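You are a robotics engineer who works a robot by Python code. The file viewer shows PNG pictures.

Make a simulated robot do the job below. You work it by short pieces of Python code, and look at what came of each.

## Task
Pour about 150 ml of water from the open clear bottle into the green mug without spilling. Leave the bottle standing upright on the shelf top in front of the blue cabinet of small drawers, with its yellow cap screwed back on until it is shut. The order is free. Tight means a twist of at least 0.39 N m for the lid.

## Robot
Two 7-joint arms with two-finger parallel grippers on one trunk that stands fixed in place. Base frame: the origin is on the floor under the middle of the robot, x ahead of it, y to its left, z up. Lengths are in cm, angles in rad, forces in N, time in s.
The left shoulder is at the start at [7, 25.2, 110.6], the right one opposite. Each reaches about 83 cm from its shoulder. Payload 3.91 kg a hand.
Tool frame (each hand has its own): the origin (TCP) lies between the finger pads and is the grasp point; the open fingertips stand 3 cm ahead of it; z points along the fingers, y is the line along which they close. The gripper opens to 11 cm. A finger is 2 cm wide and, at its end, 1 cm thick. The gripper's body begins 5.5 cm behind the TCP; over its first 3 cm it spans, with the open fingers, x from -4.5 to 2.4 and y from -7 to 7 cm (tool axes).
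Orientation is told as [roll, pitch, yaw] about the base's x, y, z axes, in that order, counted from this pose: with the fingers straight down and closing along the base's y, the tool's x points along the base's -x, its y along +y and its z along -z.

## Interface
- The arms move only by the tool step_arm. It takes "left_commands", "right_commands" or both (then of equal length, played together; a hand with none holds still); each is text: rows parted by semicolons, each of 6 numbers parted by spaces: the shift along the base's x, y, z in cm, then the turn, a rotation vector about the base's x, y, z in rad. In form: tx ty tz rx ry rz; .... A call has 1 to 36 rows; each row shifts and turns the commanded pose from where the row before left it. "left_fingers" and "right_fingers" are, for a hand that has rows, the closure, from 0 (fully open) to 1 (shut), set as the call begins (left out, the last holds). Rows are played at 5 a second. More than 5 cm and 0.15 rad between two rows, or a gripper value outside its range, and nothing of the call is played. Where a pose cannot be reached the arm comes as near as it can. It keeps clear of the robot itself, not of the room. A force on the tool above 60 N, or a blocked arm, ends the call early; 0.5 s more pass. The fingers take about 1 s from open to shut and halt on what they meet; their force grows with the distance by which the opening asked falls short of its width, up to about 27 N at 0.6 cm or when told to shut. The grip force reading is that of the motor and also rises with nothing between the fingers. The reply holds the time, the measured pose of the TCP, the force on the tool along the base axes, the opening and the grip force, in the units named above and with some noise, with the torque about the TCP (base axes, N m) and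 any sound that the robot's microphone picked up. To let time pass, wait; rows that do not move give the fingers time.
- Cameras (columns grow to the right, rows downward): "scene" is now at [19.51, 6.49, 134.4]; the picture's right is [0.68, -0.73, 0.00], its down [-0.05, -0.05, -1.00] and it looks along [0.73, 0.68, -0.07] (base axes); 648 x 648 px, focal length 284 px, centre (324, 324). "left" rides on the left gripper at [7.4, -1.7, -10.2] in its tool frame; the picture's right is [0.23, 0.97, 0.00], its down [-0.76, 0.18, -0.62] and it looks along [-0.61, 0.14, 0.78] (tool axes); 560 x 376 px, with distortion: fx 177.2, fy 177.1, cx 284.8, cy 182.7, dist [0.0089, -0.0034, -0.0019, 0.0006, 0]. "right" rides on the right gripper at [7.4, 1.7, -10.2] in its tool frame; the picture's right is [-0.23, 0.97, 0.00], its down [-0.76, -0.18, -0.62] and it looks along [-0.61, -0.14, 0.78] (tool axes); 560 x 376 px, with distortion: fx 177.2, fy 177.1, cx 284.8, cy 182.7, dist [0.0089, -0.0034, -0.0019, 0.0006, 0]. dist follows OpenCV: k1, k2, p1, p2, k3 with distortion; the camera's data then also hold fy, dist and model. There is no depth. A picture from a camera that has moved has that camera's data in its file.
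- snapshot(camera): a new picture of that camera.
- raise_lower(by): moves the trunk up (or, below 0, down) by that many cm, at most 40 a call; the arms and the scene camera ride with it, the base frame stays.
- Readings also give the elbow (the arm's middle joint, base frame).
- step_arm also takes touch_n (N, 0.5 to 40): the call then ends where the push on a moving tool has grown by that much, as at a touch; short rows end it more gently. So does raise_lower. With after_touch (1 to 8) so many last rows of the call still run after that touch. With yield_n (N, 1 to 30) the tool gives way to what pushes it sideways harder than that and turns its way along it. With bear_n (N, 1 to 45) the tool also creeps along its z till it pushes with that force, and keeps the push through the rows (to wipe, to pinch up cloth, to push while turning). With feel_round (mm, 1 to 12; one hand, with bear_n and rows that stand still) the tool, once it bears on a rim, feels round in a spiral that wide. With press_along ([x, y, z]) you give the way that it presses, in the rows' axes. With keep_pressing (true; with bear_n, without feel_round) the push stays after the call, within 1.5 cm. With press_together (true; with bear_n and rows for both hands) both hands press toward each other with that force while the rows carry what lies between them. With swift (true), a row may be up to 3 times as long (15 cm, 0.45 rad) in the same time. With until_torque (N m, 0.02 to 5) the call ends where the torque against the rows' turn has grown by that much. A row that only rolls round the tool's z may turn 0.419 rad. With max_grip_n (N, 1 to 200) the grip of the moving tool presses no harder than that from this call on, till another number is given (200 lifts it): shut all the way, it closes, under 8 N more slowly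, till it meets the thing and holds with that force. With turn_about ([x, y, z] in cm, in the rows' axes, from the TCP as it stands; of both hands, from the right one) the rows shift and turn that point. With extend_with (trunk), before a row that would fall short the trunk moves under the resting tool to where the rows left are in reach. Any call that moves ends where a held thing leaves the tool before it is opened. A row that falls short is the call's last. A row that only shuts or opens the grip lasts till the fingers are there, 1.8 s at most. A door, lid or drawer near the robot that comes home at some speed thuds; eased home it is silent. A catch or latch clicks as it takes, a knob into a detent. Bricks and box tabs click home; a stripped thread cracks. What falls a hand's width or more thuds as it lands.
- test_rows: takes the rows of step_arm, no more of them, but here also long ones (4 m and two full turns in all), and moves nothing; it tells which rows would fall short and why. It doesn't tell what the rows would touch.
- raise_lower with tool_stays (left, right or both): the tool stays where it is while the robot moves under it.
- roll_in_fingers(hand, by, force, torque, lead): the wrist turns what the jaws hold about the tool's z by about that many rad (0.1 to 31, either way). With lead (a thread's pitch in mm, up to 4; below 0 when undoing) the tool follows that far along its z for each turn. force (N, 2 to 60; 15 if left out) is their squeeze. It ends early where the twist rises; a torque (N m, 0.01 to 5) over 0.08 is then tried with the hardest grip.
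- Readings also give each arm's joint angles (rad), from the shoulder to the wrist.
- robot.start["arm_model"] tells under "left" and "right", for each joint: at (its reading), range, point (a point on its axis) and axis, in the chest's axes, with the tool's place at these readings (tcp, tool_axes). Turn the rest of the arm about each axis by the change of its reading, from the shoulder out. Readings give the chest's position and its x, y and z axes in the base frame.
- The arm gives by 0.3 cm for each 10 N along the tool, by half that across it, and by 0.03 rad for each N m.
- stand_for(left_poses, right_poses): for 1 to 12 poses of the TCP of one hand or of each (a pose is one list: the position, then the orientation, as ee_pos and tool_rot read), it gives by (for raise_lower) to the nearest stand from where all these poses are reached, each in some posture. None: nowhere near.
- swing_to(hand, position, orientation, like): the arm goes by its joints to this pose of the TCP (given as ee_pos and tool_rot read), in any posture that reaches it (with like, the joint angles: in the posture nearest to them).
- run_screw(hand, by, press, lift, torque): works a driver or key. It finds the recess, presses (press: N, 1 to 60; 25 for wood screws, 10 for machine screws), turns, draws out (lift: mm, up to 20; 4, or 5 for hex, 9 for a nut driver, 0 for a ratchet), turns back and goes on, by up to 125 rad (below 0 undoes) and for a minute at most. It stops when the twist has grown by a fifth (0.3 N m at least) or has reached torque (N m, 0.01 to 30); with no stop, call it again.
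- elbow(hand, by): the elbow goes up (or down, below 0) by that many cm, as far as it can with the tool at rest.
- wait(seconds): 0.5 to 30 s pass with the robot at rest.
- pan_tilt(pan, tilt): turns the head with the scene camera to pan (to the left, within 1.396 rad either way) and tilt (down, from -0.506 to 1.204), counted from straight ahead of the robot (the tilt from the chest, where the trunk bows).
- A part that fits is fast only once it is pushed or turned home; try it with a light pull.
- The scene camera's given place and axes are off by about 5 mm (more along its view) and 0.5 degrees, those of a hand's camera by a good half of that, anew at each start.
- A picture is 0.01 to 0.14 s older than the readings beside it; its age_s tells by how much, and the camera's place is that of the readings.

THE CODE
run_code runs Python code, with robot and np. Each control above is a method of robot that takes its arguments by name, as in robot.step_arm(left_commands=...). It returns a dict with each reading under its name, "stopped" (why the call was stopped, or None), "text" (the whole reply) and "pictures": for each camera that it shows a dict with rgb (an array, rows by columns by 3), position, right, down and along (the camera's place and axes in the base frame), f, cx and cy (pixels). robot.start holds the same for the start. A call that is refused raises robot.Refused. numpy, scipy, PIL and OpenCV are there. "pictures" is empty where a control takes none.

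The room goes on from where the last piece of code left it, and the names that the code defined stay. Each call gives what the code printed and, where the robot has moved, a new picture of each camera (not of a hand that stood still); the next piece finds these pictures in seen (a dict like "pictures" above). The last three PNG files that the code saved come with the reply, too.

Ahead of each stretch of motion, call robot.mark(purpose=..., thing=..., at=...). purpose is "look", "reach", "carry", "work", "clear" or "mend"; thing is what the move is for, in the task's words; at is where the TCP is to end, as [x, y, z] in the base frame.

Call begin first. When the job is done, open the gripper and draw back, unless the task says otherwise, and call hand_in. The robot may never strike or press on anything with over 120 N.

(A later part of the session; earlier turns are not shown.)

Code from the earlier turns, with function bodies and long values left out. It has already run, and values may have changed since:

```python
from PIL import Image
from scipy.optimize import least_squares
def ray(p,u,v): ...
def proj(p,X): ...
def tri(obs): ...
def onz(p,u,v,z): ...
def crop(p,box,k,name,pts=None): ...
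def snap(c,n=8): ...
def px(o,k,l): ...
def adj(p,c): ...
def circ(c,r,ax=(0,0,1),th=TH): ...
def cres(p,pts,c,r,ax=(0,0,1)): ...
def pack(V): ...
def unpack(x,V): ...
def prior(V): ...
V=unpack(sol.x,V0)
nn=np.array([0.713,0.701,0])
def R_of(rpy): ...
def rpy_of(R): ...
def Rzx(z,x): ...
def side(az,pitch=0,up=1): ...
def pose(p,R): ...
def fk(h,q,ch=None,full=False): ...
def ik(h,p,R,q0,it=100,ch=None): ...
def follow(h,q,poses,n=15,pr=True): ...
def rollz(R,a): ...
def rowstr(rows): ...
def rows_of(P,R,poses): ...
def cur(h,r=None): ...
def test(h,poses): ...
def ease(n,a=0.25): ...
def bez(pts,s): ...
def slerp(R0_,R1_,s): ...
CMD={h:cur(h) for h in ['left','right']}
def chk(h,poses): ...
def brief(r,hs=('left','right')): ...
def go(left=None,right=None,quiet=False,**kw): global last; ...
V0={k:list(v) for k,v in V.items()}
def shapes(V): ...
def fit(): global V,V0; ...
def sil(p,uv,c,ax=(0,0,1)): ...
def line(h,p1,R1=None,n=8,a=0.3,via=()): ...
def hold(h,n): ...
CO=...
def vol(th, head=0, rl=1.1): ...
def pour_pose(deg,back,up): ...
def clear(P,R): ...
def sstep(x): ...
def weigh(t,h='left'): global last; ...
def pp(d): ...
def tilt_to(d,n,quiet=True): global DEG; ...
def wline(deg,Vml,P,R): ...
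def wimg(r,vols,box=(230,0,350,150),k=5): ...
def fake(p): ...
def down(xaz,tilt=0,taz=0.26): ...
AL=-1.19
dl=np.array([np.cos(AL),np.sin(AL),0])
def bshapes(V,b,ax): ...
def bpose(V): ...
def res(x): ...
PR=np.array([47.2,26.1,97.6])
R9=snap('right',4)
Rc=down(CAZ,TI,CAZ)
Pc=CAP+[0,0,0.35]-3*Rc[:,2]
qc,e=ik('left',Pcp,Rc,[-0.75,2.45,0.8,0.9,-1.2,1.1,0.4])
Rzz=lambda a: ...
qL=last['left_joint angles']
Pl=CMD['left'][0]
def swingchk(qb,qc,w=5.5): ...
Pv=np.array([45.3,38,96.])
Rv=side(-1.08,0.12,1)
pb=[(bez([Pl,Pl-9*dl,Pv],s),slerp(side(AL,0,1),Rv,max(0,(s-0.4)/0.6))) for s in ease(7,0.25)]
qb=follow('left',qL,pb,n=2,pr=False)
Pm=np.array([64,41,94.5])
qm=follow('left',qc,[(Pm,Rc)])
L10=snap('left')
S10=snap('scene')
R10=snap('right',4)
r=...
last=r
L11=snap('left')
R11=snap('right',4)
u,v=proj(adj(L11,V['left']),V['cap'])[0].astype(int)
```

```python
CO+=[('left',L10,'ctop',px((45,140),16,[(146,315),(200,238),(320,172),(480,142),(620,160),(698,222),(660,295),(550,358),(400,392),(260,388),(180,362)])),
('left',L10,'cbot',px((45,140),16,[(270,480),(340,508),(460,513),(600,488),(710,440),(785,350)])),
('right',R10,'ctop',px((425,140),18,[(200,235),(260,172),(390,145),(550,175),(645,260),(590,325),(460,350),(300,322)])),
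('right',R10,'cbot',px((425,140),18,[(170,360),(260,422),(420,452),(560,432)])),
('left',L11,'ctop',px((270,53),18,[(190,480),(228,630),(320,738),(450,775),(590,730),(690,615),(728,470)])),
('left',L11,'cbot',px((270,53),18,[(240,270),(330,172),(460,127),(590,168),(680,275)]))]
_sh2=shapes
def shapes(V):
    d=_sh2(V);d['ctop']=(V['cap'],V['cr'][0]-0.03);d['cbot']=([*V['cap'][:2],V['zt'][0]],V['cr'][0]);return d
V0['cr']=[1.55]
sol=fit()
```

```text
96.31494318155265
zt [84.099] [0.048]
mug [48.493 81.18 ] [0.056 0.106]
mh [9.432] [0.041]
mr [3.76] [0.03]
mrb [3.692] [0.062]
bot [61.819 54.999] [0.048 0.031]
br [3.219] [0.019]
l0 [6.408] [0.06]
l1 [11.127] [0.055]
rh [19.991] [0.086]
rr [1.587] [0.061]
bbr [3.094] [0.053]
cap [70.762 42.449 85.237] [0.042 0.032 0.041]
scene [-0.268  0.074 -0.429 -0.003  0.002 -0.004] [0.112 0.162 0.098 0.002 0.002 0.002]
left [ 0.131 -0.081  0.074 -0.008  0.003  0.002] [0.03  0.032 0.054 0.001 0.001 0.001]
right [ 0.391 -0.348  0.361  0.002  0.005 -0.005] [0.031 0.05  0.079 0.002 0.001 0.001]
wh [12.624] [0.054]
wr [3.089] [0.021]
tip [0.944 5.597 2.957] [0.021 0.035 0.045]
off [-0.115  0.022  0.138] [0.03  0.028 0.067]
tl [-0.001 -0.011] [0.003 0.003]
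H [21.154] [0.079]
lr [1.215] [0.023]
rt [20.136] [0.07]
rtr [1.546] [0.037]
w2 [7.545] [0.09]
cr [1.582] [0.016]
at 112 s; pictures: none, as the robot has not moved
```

```python
CAP=np.array([70.76,42.45,84.1]);Pc=CAP+[0.08,0.02,0.36]-3*Rc[:,2]
pa=line('left',Pc+[0,0,1.3],Rc,8,via=[Pc+[0,0,5]])
chk('left',pa+[(Pc,Rc)])
r=go(left=pa,left_fingers=0.53)
L12=snap('left',4);R12=snap('right',6)
P,R=cur('left');print(R.T@(CAP+[0,0,0.75]-P),P-CMD['left'][0])
crop(L12,(220,90,360,200),8,'a.png',proj(adj(L12,V['left']),circ(*shapes(V)['ctop']))[::6]);crop(R12,(405,100,495,180),12,'b.png')
```

```text
left 9 max 1.69 0.0 every row is in reach
t 113.8 stopped None
   left_ee_pos: [70.21, 42.23, 88.53]
   left_tool_rot: [0.0, 0.225, -2.876]
   left_contact_force: [-0.1, -0.5, -1.0]
   left_ft_torque: [0.01, -0.01, 0.03]
   left_grip_width: 5.12
   left_gripper_force: 0.1
   left_joint angles: [-0.873, 2.564, 0.901, 0.799, -1.136, 1.084, 0.391]
   left_elbow: [35.88, 41.49, 114.16]
   left joints allow a turn about the tool's z of: [3.316, -2.443]
   chest position: [5.25, 0.03, 111.49]
[-0.247 -0.068  3.719] [ 0.03  -0.061 -0.151]
at 114 s; pictures: scene, right, left, a.png, b.png
```

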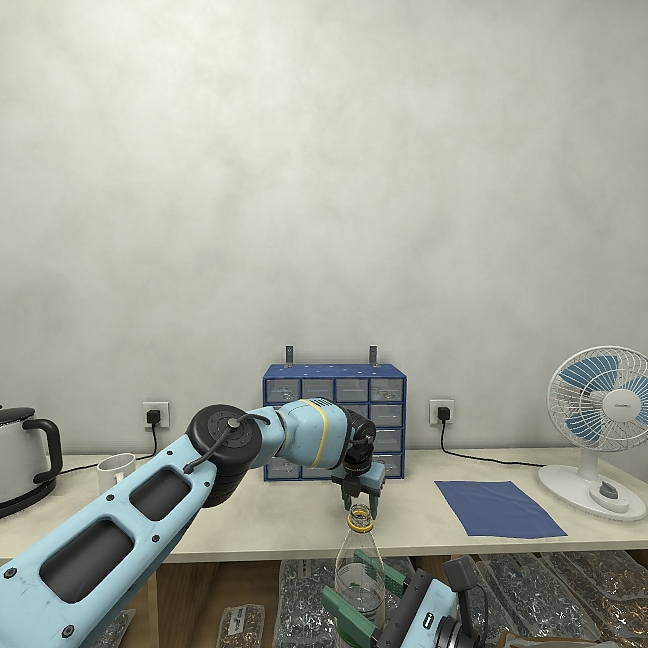

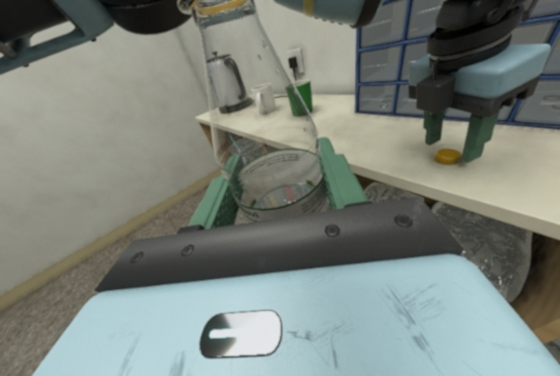

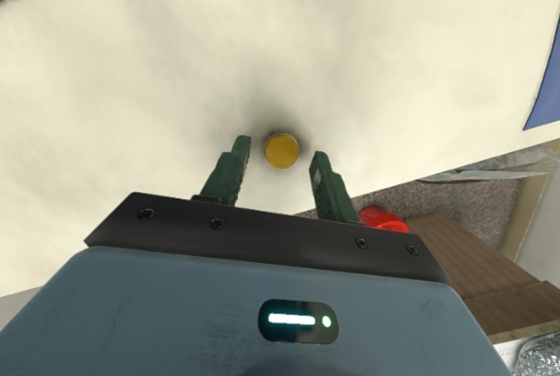

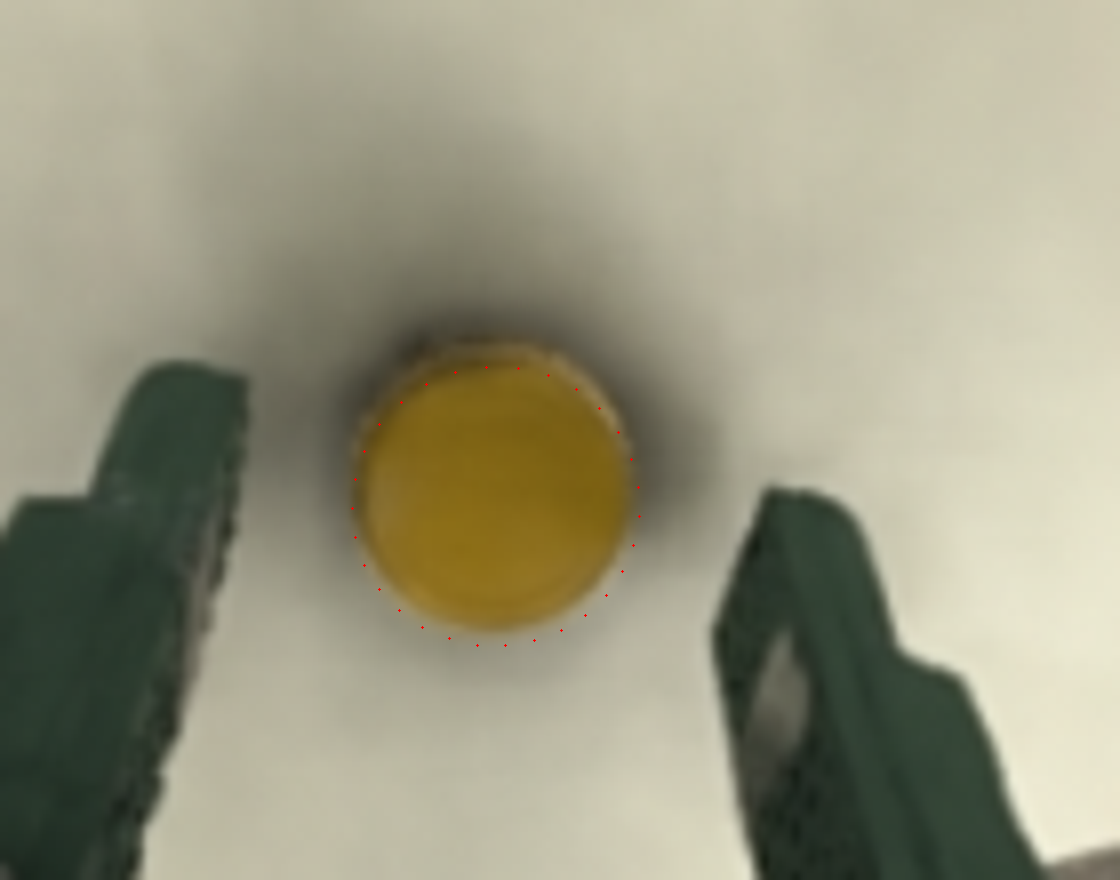

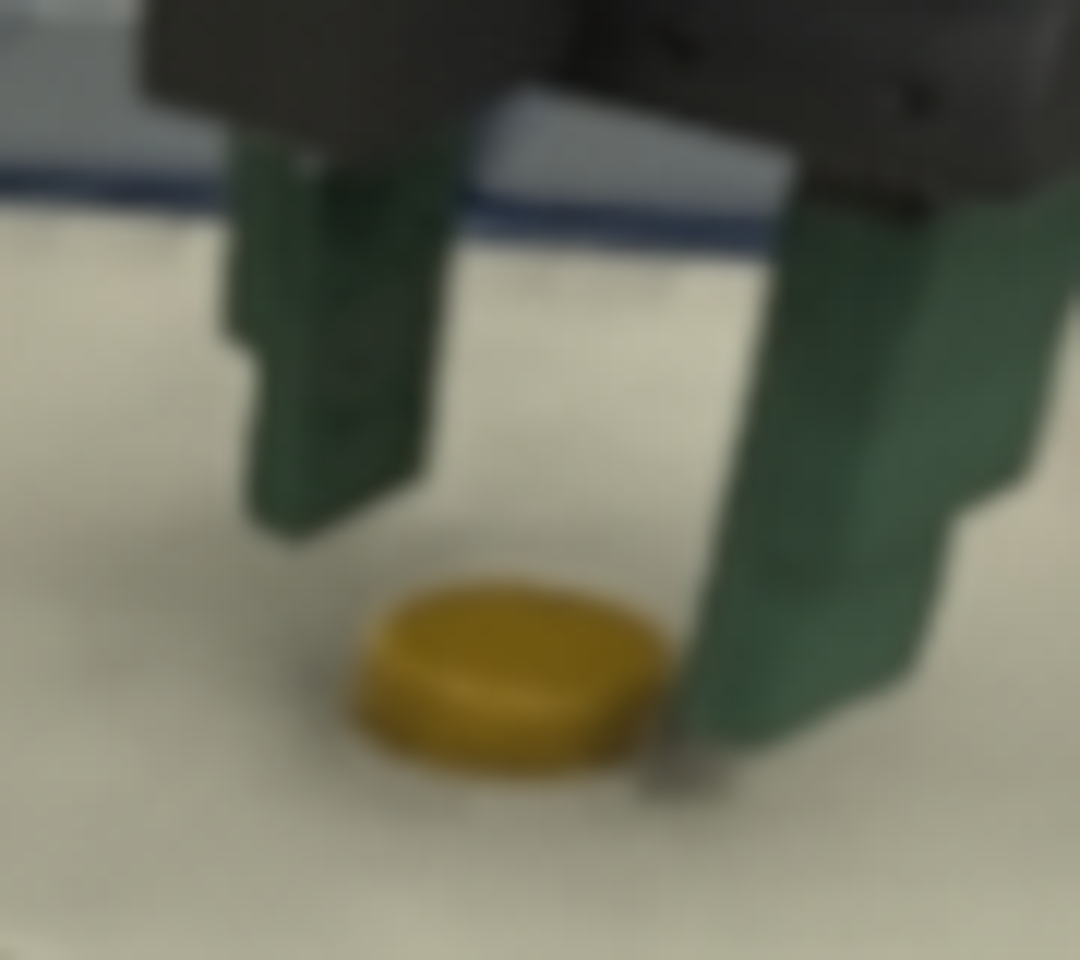

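```python
r=go(left=line('left',CMD['left'][0]+[0.03,0.06,-1.25],Rc,4),touch_n=3)
R13=snap('right',6);crop(R13,(405,100,495,180),12,'b.png')
P,R=cur('left');print(P+3*R[:,2])
if abs(r['left_contact_force'][2])<6 and (P+3*R[:,2])[2]<84.5:
    r=go(left=hold('left',1),left_fingers=1,max_grip_n=200)
    L14=snap('left',4);R14=snap('right',6);P14,R14l=cur('left')
    crop(L14,(220,90,360,200),8,'a.png');crop(R14,(405,100,495,180),12,'c.png')
```

```text
t 115.1 stopped None
   left_ee_pos: [70.29, 42.38, 87.4]
   left_tool_rot: [0.0, 0.227, -2.878]
   left_contact_force: [0.4, 0.0, 0.4]
   left_ft_torque: [0.01, -0.01, -0.01]
   left_grip_width: 5.12
   left_gripper_force: 0.2
   left_joint angles: [-0.895, 2.569, 0.897, 0.787, -1.131, 1.065, 0.386]
   left_elbow: [36.37, 41.38, 113.49]
   left joints allow a turn about the tool's z of: [3.316, -2.618]
   chest position: [5.25, 0.02, 111.49]
[70.942 42.556 84.477]
t 115.9 stopped None
   left_ee_pos: [70.33, 42.38, 87.41]
   left_tool_rot: [0.0, 0.227, -2.878]
   left_contact_force: [-0.1, -1.0, 0.3]
   left_mean force: [0.29, -0.08, 0.0]
   left_ft_torque: [0.03, -0.02, -0.05]
   left_grip_width: 3.03
   left_gripper_force: 26.9
   left_joint angles: [-0.897, 2.571, 0.899, 0.784, -1.129, 1.065, 0.382]
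   left_elbow: [36.31, 41.33, 113.22]
   left joints allow a turn about the tool's z of: [3.316, -2.618]
   chest position: [5.25, 0.03, 111.49]
at 116 s; pictures: scene, right, left, b.png, a.png, c.png
```

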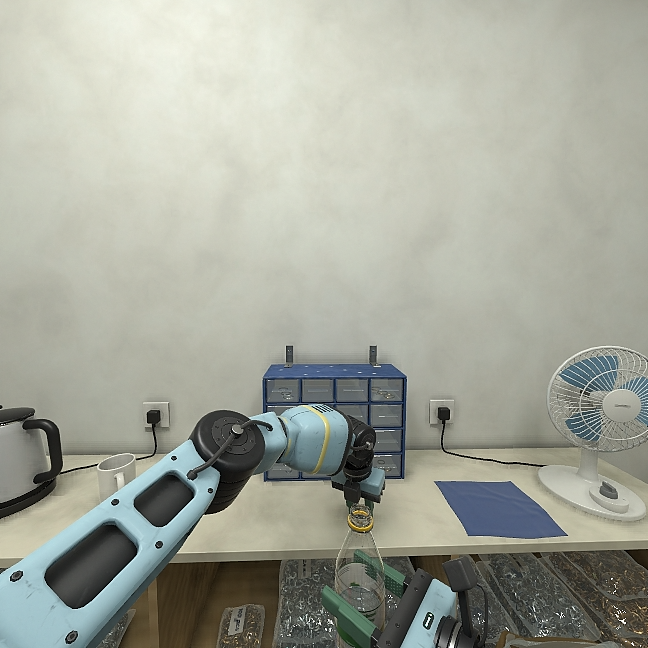

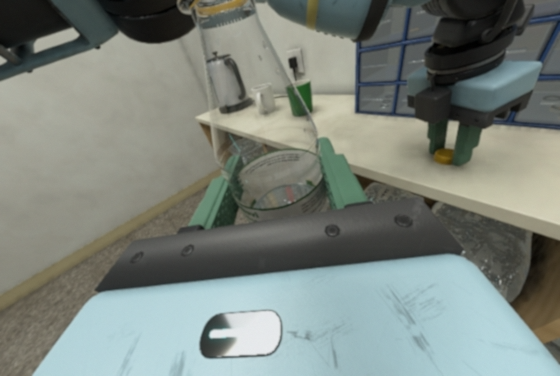

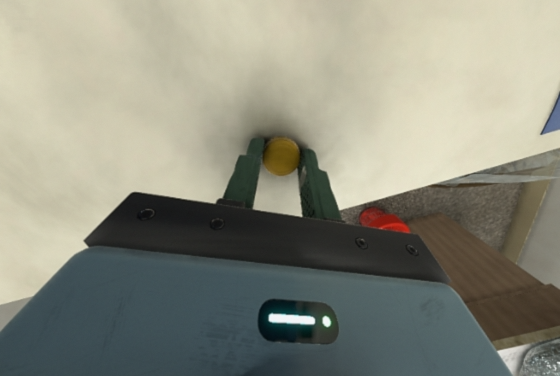

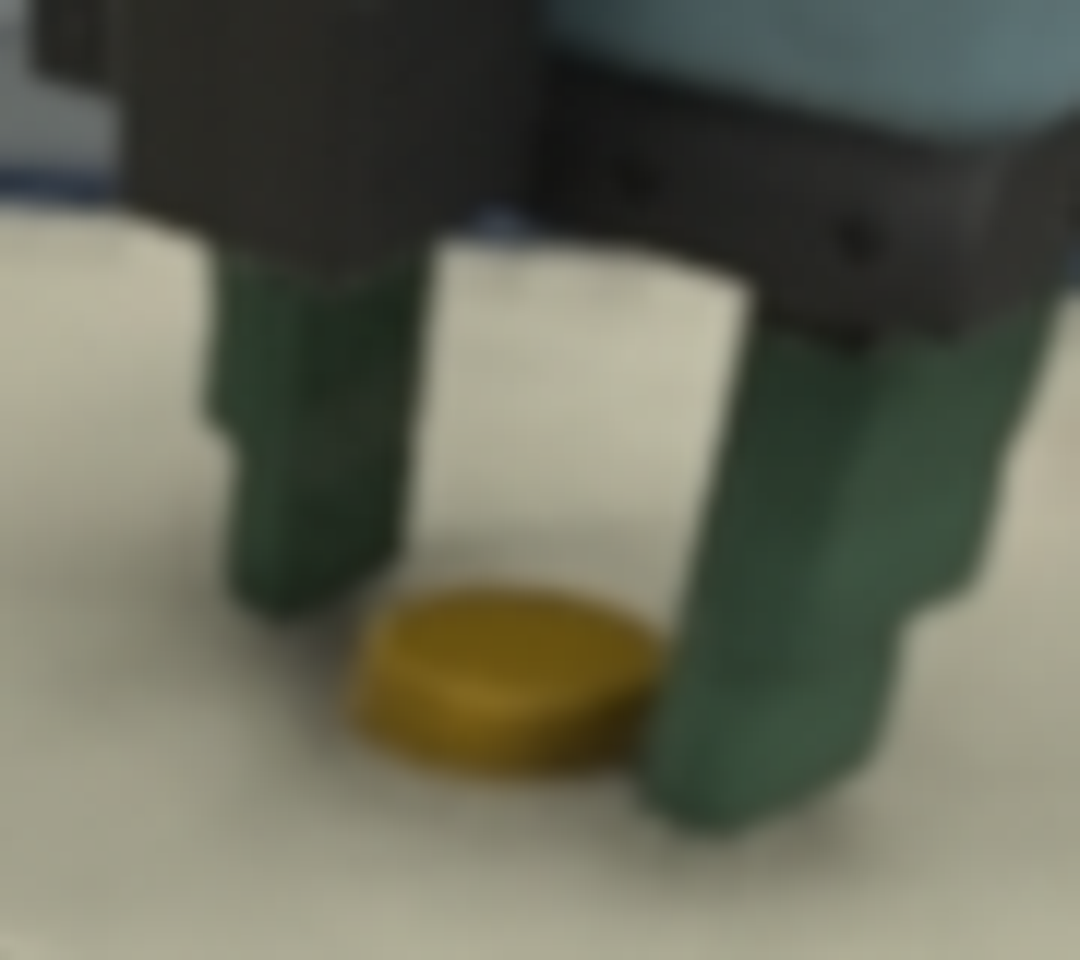

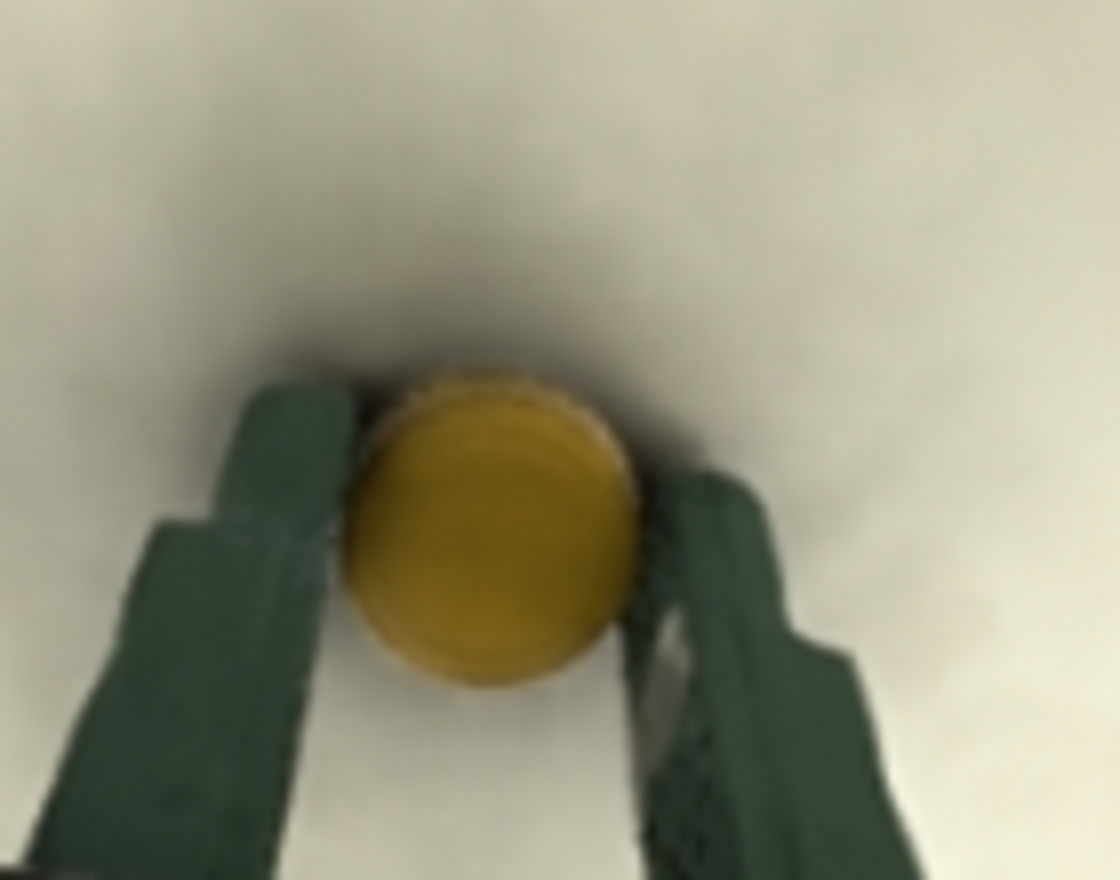

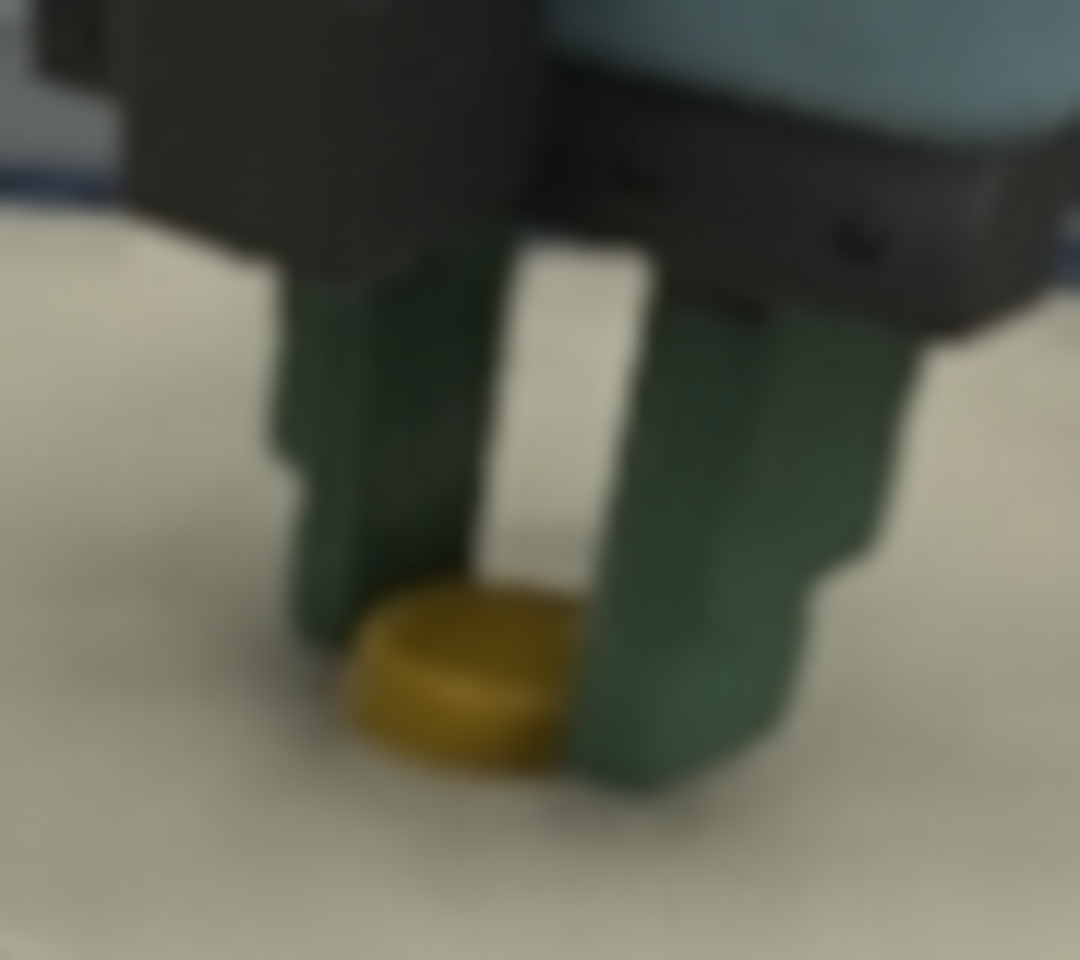

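```python
CO+=[('left',L12,'ctop',px((220,90),8,[(352,490),(372,565),(425,617),(495,634),(570,610),(620,555),(636,485)])),
('left',L12,'cbot',px((220,90),8,[(380,398),(430,355),(500,340),(570,362),(618,415)]))]
sol=fit()
La=adj(L14,V['left'])
t14=px((220,90),8,[(343,540),(362,618),(420,672),(490,689),(565,668),(620,612),(642,540)]);b14=px((220,90),8,[(375,428),(425,386),(495,370),(565,388),(620,445)])
def capfit(p,tp,bp,P,R,ax,x0):
    hh=V['cap'][2]-V['zt'][0]
    f=lambda x:np.r_[cres(p,tp,P+R@(x+ax*hh),V['cr'][0]-.03,R@ax),cres(p,bp,P+R@x,V['cr'][0],R@ax),(x-x0)@ax/0.05*0.5]
    s=least_squares(f,x0);return s.x,s.fun
CAX=R14l.T@[0,0,1];c0=R14l.T@(np.array([*V['cap'][:2],V['zt'][0]])-P14)
CB,f=capfit(La,t14,b14,P14,R14l,CAX,c0);print(c0,CB,f)
S15=snap('scene');crop(S15,(330,495,400,648),8,'a.png');crop(S10,(330,495,400,648),8,'b.png');crop(L10,(260,0,400,195),6,'c.png')
```

```text
100.9406975024055
zt [84.046] [0.043]
mug [48.471 81.231] [0.051 0.101]
mh [9.466] [0.038]
mr [3.762] [0.03]
mrb [3.68] [0.06]
bot [61.806 54.999] [0.047 0.029]
br [3.229] [0.018]
l0 [6.467] [0.054]
l1 [11.189] [0.047]
rh [20.053] [0.08]
rr [1.584] [0.06]
bbr [3.057] [0.05]
cap [70.812 42.481 85.184] [0.03  0.025 0.034]
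scene [-0.265  0.024 -0.464 -0.003  0.002 -0.004] [0.112 0.157 0.096 0.002 0.002 0.002]
left [ 0.125 -0.069  0.038 -0.008  0.004  0.002] [0.027 0.031 0.05  0.001 0.001 0.001]
right [ 0.397 -0.339  0.335  0.002  0.005 -0.005] [0.029 0.05  0.072 0.002 0.001 0.001]
wh [12.687] [0.047]
wr [3.096] [0.02]
tip [0.944 5.605 2.946] [0.021 0.034 0.046]
off [-0.124  0.024  0.156] [0.029 0.028 0.066]
tl [-0.002 -0.011] [0.003 0.003]
H [21.221] [0.072]
lr [1.217] [0.024]
rt [20.205] [0.06]
rtr [1.551] [0.037]
w2 [7.596] [0.088]
cr [1.566] [0.012]
[-0.279  0.028  3.389] [-0.387 -0.048  3.375] [-0.206  0.048  0.142  0.152 -0.16  -0.535 -0.27  -0.299 -0.183 -0.048  0.231  0.312 -0.115]
at 116 s; pictures: a.png, b.png, c.png
```

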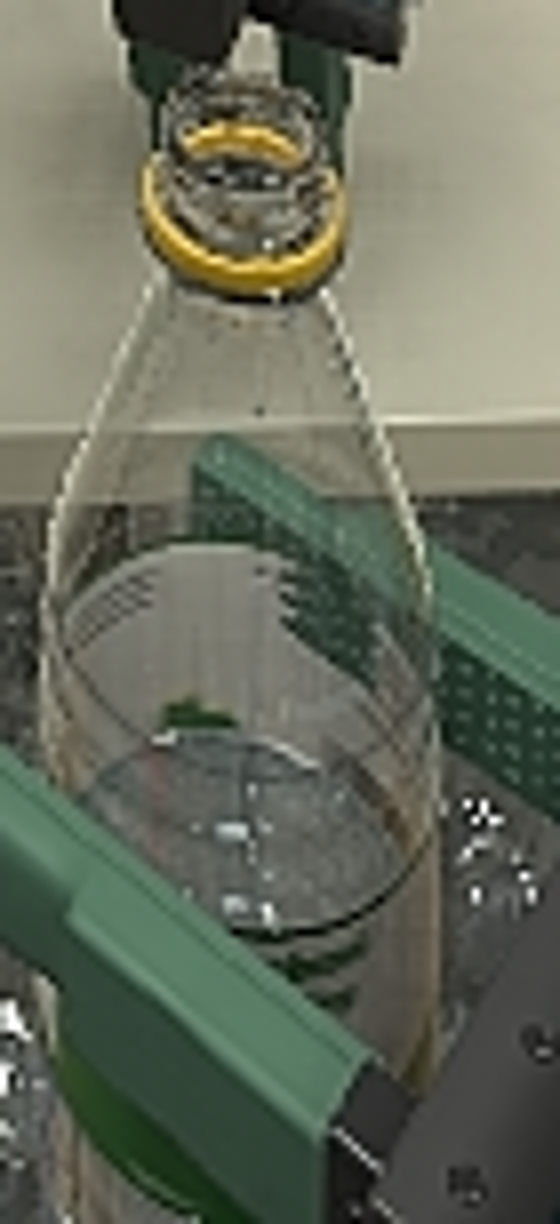

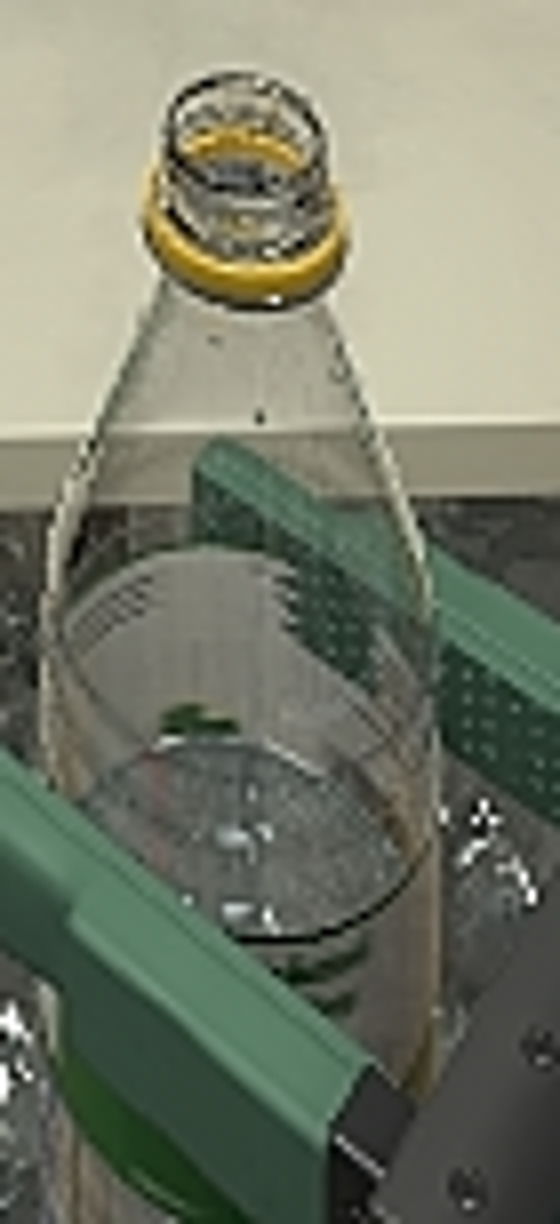

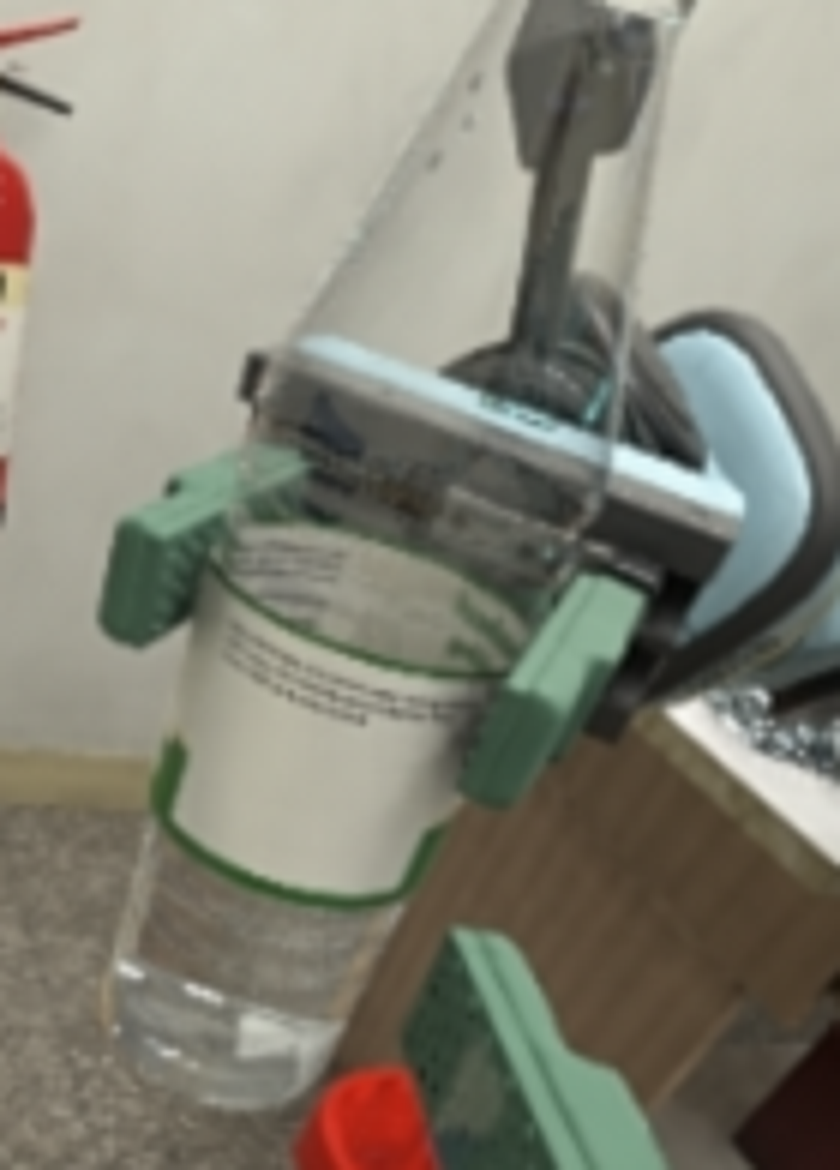

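```python
print(last['text'])
Image.fromarray(np.hstack([np.array(Image.fromarray(p['rgb']).crop((180,0,340,230)).resize((400,575),Image.BICUBIC)) for p in [R9,R10,R11,R14]])).save('a.png')
for p in [R9,R10,R11,R12,R13,R14]:
    a=p['rgb'].astype(float)
    col=a[198:214,272:278].mean((1,2));col2=a[143:157,285:291].mean((1,2));y=(a[2:22,222:228,0]-a[2:22,222:228,2]).mean(1)
    def pk(c):
        i=int(np.clip(c.argmin(),1,len(c)-2));return i+0.5*(c[i-1]-c[i+1])/(c[i-1]-2*c[i]+c[i+1])
    print(round(198+pk(col),2),round(143+pk(col2),2),round(2+pk(-y),2))
```

```text
time: 115.9
left_ee_pos: [70.33, 42.38, 87.41]
left_tool_rot: [0.0, 0.227, -2.878]
left_contact_force: [-0.1, -1.0, 0.3]
left_mean force: [0.29, -0.08, 0.0]
left_ft_torque: [0.03, -0.02, -0.05]
left_grip_width: 3.03
left_gripper_force: 26.9
left_joint angles: [-0.897, 2.571, 0.899, 0.784, -1.129, 1.065, 0.382]
left_elbow: [36.31, 41.33, 113.22]
right_ee_pos: [47.19, 26.15, 97.36]
right_tool_rot: [0.357, 1.569, -1.164]
right_contact_force: [0.1, -0.6, 0.4]
right_mean force: [-0.01, -0.03, 0.16]
right_ft_torque: [-0.01, -0.03, -0.01]
right_grip_width: 6.01
right_gripper_force: 17.6
right_joint angles: [1.445, -0.079, -1.122, 1.34, 1.909, -0.511, 2.098]
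right_elbow: [34.45, -19.85, 91.79]
left joints allow a turn about the tool's z of: [3.316, -2.618]
trunk travel left (down, up): [-37.0, 14.4]
chest position: [5.25, 0.03, 111.49]
chest axes: [[0.8714, 0.0, -0.4906], [0.0, 1.0, -0.0001], [0.4906, 0.0, 0.8714]]
head pan, tilt: [0.75, 0.07]
207.22 147.95 7.05
208.23 148.55 6.21
208.22 148.71 6.2
208.25 148.7 6.17
208.25 148.69 6.11
208.25 148.69 6.13
at 116 s; pictures: a.png
```

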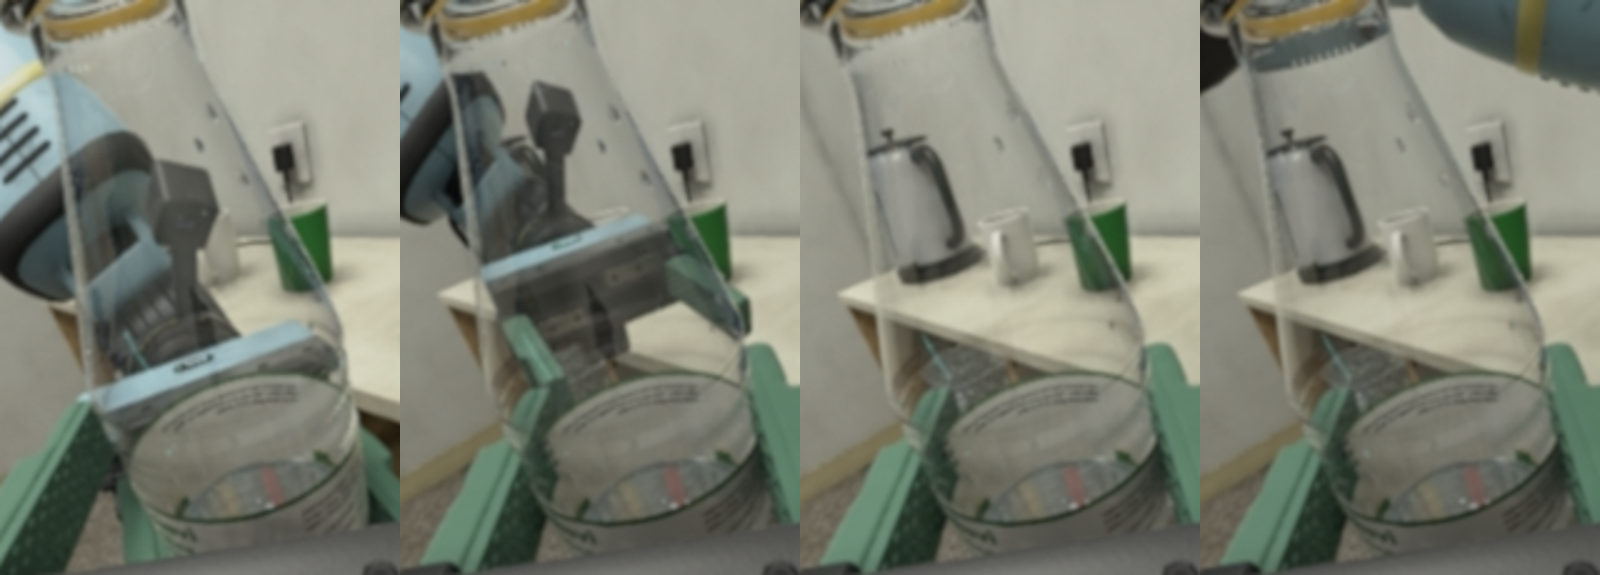

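```python
CB=np.array([-0.36,-0.02,3.38]);Rlev=R14l.copy()
NK=np.array([47.2,26.2,107.85]);A0=1.3
def cpose(c,a,Rb=None):
    R=Rzz(a)@(Rlev if Rb is None else Rb);return (np.array(c)-R@CB,R)
c0=P14+R14l@CB
pcar=[cpose(bez([c0,c0+[-2,0,14],NK+[3,9,10],NK+[0,0,4]],s),A0*sstep((s-0.15)/0.85)) for s in ease(20,0.25)]
chk('left',pcar)
q=follow('left',last['left_joint angles'],pcar[1::2],n=3)
scr=[cpose(NK-[0,0,0.5],a) for a in np.arange(A0,-4.2,-0.4)]
chk('left',pcar+scr)
```

```text
left 20 max 3.24 0.139 every row is in reach
[69.986 42.341 89.232] [-0.842  2.562  0.858  0.823 -1.106  1.075  0.394] 0.0 elbow [ 36.  42. 115.]
[68.711 41.999 93.282] [-0.684  2.551  0.712  0.948 -1.016  1.07   0.422] 0.0 elbow [ 35.  42. 119.]
[66.089 41.015 98.779] [-0.472  2.544  0.572  1.128 -0.959  1.083  0.537] 0.0 elbow [ 32.  43. 124.]
[ 62.749  39.465 104.072] [-0.287  2.545  0.514  1.291 -0.968  1.149  0.797] 0.0 elbow [ 29.  43. 128.]
[ 59.047  37.436 108.817] [-0.144  2.548  0.523  1.416 -0.99   1.265  1.132] 0.0 elbow [ 26.  43. 131.]
[ 55.329  35.018 112.67 ] [-0.049  2.552  0.578  1.503 -0.993  1.407  1.489] 0.0 elbow [ 24.  42. 133.]
[ 51.922  32.289 115.286] [ 0.001  2.557  0.656  1.567 -0.972  1.535  1.828] 0.0 elbow [ 23.  42. 134.]
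[ 49.149  29.307 116.322] [ 0.012  2.561  0.741  1.629 -0.942  1.617  2.119] 0.0 elbow [ 23.  42. 135.]
[ 47.68   26.933 115.854] [-0.007  2.564  0.807  1.683 -0.931  1.637  2.283] 0.0 elbow [ 23.  42. 135.]
[ 47.217  25.79  115.224] [-0.026  2.566  0.841  1.71  -0.935  1.634  2.338] 0.0 elbow [ 24.  41. 134.]
left 34 max 4.5 0.4 every row is in reach
at 116 s; pictures: scene
```

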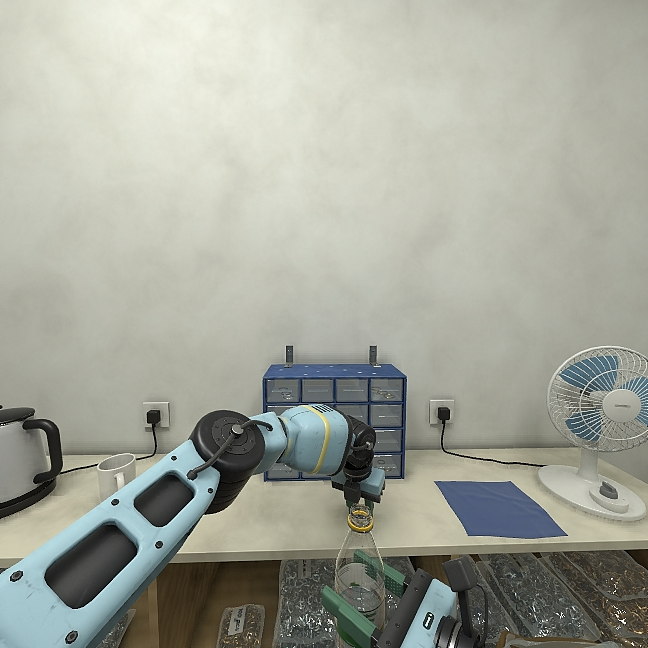

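```python
robot.mark(purpose='carry',thing='yellow cap',at=[float(v) for v in cpose(NK-[0,0,0.5],A0)[0]])
r=go(left=pcar)
L16=snap('left');S16=snap('scene');P16,R16=cur('left');print(r['right_ee_pos'],P16+R16@CB,R16@CAX)
def capc(P,R): return np.r_[circ(P+R@CB,1.566,R@CAX)[::8],circ(P+R@(CB+1.14*CAX),1.54,R@CAX)[::8]]
nk=lambda: np.r_[circ(NK,1.217)[::8],circ(NK-[0,0,1.02],1.55)[::8]]
crop(L16,(240,90,330,190),10,'a.png',proj(adj(L16,V['left']),np.r_[capc(P16,R16),nk()]))
crop(S16,(325,450,395,545),12,'b.png',proj(adj(S16,V['scene']),np.r_[capc(P16,R16),nk()]))
```

```text
t 120.3 stopped None
   left_ee_pos: [47.13, 25.73, 115.11]
   left_tool_rot: [-0.005, 0.225, -1.581]
   left_contact_force: [0.1, 0.0, 0.2]
   left_ft_torque: [-0.03, 0.0, 0.0]
   left_grip_width: 3.03
   left_gripper_force: 26.9
   left_joint angles: [-0.061, 2.539, 0.89, 1.712, -0.963, 1.663, 2.356]
   left_elbow: [23.99, 42.08, 133.77]
   left joints allow a turn about the tool's z of: [5.411, -0.524]
   chest position: [5.27, 0.01, 111.49]
[47.2, 26.13, 97.37] [ 47.097  26.133 111.735] [0.005 0.002 1.   ]
at 120 s; pictures: scene, left, a.png, b.png
```

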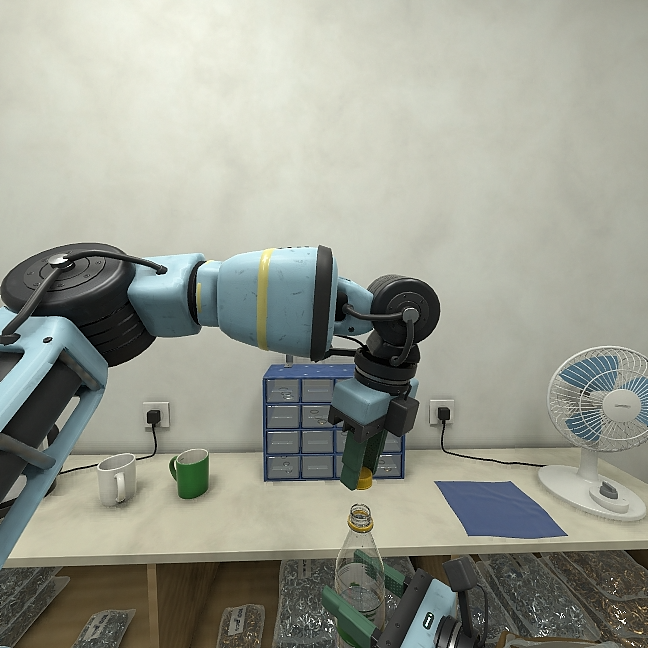

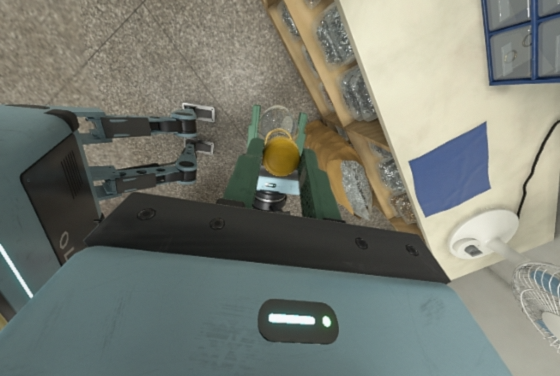

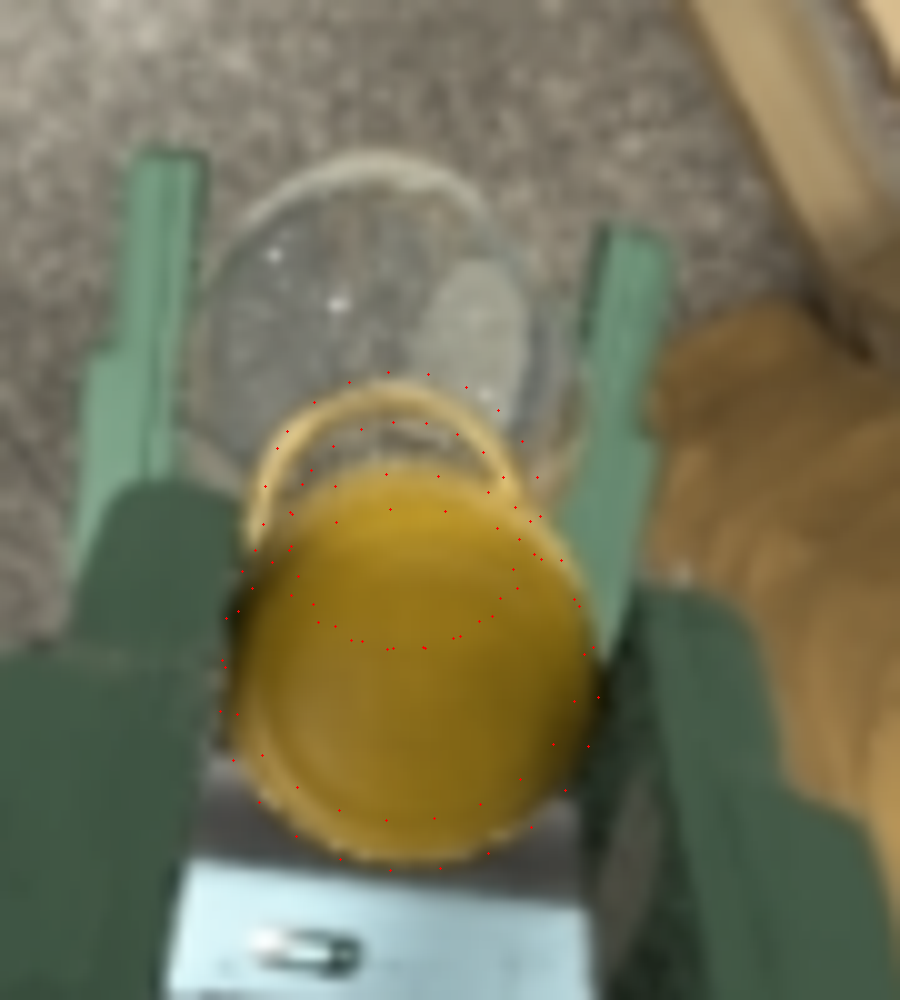

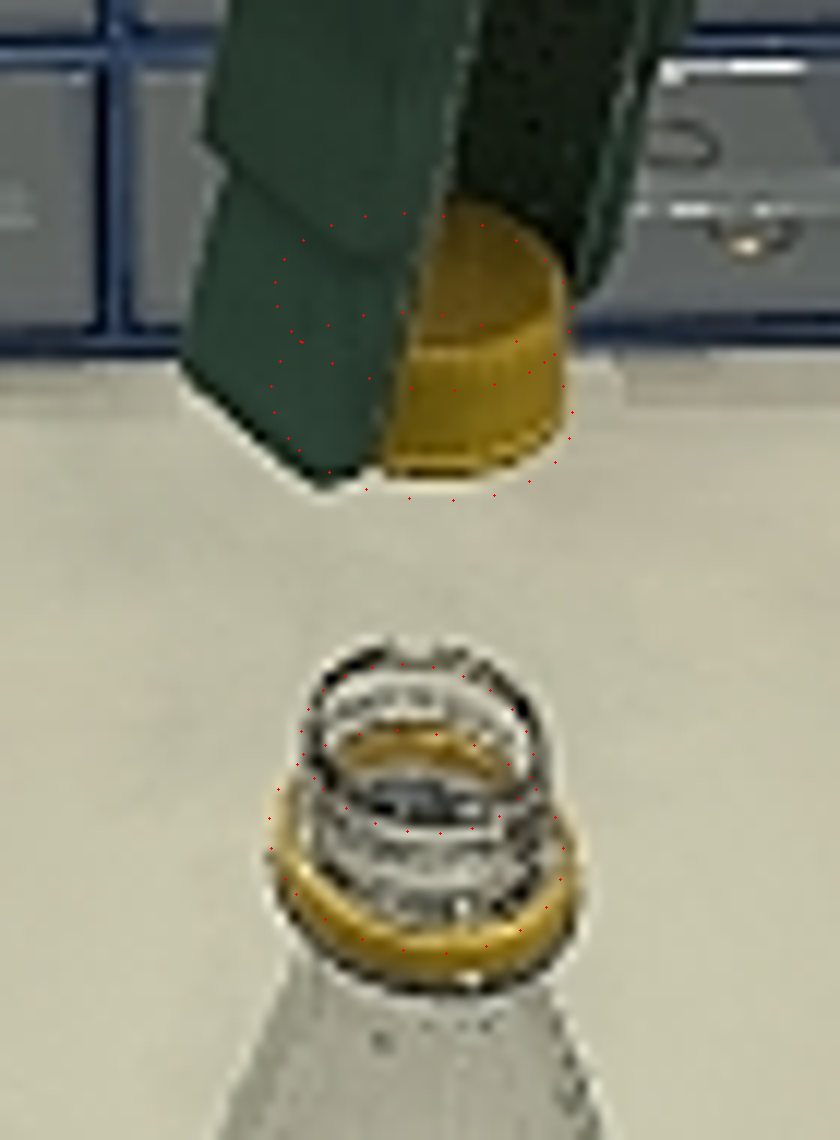

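```python
La=adj(L16,V['left']);Sa=adj(S16,V['scene'])
ro=px((240,90),10,[(250,505),(275,440),(330,392),(390,378),(450,393),(500,440),(525,490)])
sl=px((325,450),12,[(310,735),(335,682),(420,652),(500,678),(540,745),(510,805),(440,822),(355,797)])
sr=px((325,450),12,[(283,835),(305,895),(370,935),(450,945),(530,925),(570,865)])
s=least_squares(lambda x:np.r_[cres(La,ro,x-[0,0,1.02],1.55),cres(Sa,sl,x,1.217),cres(Sa,sr,x-[0,0,1.02],1.53)],NK);print('neck',s.x,s.fun);NK2=s.x
ct=px((325,450),12,[(450,200),(510,218),(555,265),(540,320),(480,347),(420,352)]);cb=px((325,450),12,[(385,474),(440,480),(500,470),(550,440)])
lt=px((240,90),10,[(228,690),(250,785),(320,845),(410,865),(500,838),(570,770),(602,680)]);lb=px((240,90),10,[(270,535),(330,482),(410,460),(500,485),(570,555)])
def f(x):
    ax=np.array([0,x[3],1]);return np.r_[cres(La,lt,x[:3]+ax*x[4],1.52,ax),cres(La,lb,x[:3],1.566,ax),cres(Sa,ct,x[:3]+ax*x[4],1.48,ax),cres(Sa,cb,x[:3],1.566,ax)]
s=least_squares(f,np.r_[P16+R16@CB,0,1.2]);print('cap',s.x,s.fun,P16+R16@CB)
Image.fromarray(np.hstack([np.array(Image.fromarray(p['rgb']).crop((255,128,310,185)).resize((660,684),Image.BICUBIC)) for p in [L14,L16]])).save('a.png')
```

```text
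neck [ 47.097  26.076 108.063] [ 0.248  0.364  0.608  0.677  0.433 -0.212 -0.186 -0.387 -0.384  0.378  0.545  0.188  0.062 -0.303 -0.458 -0.591  0.296  0.237  0.05   0.497  0.396]
cap [ 47.103  26.238 111.862   0.045   1.227] [-0.463  0.452  0.223 -0.049 -0.588 -0.818 -0.221 -0.633 -0.173  0.246  0.134  0.2   -0.027  0.245  0.295  0.246 -0.134 -0.32  -0.246  0.001  0.14
  0.231] [ 47.097  26.133 111.735]
at 120 s; pictures: a.png
```

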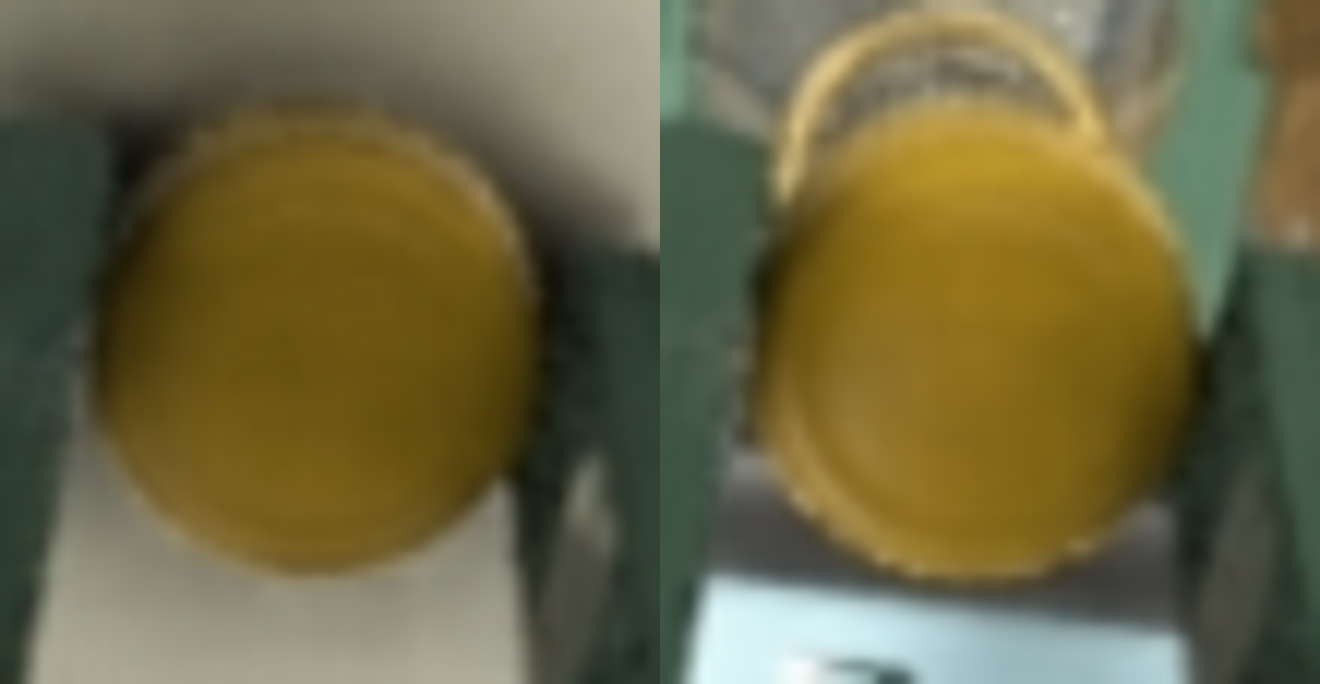

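```python
CB=R16.T@(np.array([47.10,26.2,111.8])-P16);NK=np.array([47.10,26.08,108.0]);print(CB)
def capnow():
    P,R=cur('left');x=R[:,0];return P+R@CB,R@CAX,np.arctan2(x[1],x[0])
p0=CMD['left'][0]
r=go(left=line('left',p0+[0,-0.12,-3.3],None,5),quiet=True)
c,ax,_=capnow();print(c,ax,r['right_ee_pos'])
d=NK-c;p0=CMD['left'][0];R_=CMD['left'][1]
r=go(left=[(p0+[d[0],d[1],-0.16*(i+1)],R_) for i in range(11)],touch_n=4)
print(capnow(),r['right_ee_pos'],r['right_contact_force'])
S17=snap('scene');L17=snap('left',4)
crop(S17,(325,470,395,555),12,'b.png');crop(L17,(240,90,330,190),8,'a.png')
```

```text
[-0.281 -0.018  3.331]
[ 47.107  26.133 108.58 ] [0.003 0.001 1.   ] [47.19, 26.15, 97.37]
t 124.2 stopped stopped in row 10 (left hand): the force on the tool changed by as much as was asked; the commanded pose now lies on the row's line, as far along as the tool got
   left_ee_pos: [47.14, 25.62, 110.6]
   left_tool_rot: [-0.001, 0.225, -1.581]
   left_contact_force: [0.1, 0.0, 1.2]
   left_ft_torque: [0.05, -0.09, 0.0]
   left_grip_width: 3.03
   left_gripper_force: 27.3
   left_joint angles: [-0.148, 2.496, 0.922, 1.805, -1.045, 1.606, 2.44]
   left_elbow: [25.57, 43.19, 131.8]
   left joints allow a turn about the tool's z of: [5.585, -0.524]
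   chest position: [5.25, 0.03, 111.52]
   stopped in row 10 (left hand): the force on the tool changed by as much as was asked; the commanded pose now lies on the row's line, as far along as the tool got
(array([ 47.123,  26.09 , 107.29 ]), array([0.001, 0.002, 1.   ]), np.float64(1.5605926535897934)) [47.3, 26.09, 97.11] [0.5, 0.1, 0.2]
at 124 s; pictures: scene, right, left, b.png, a.png
```

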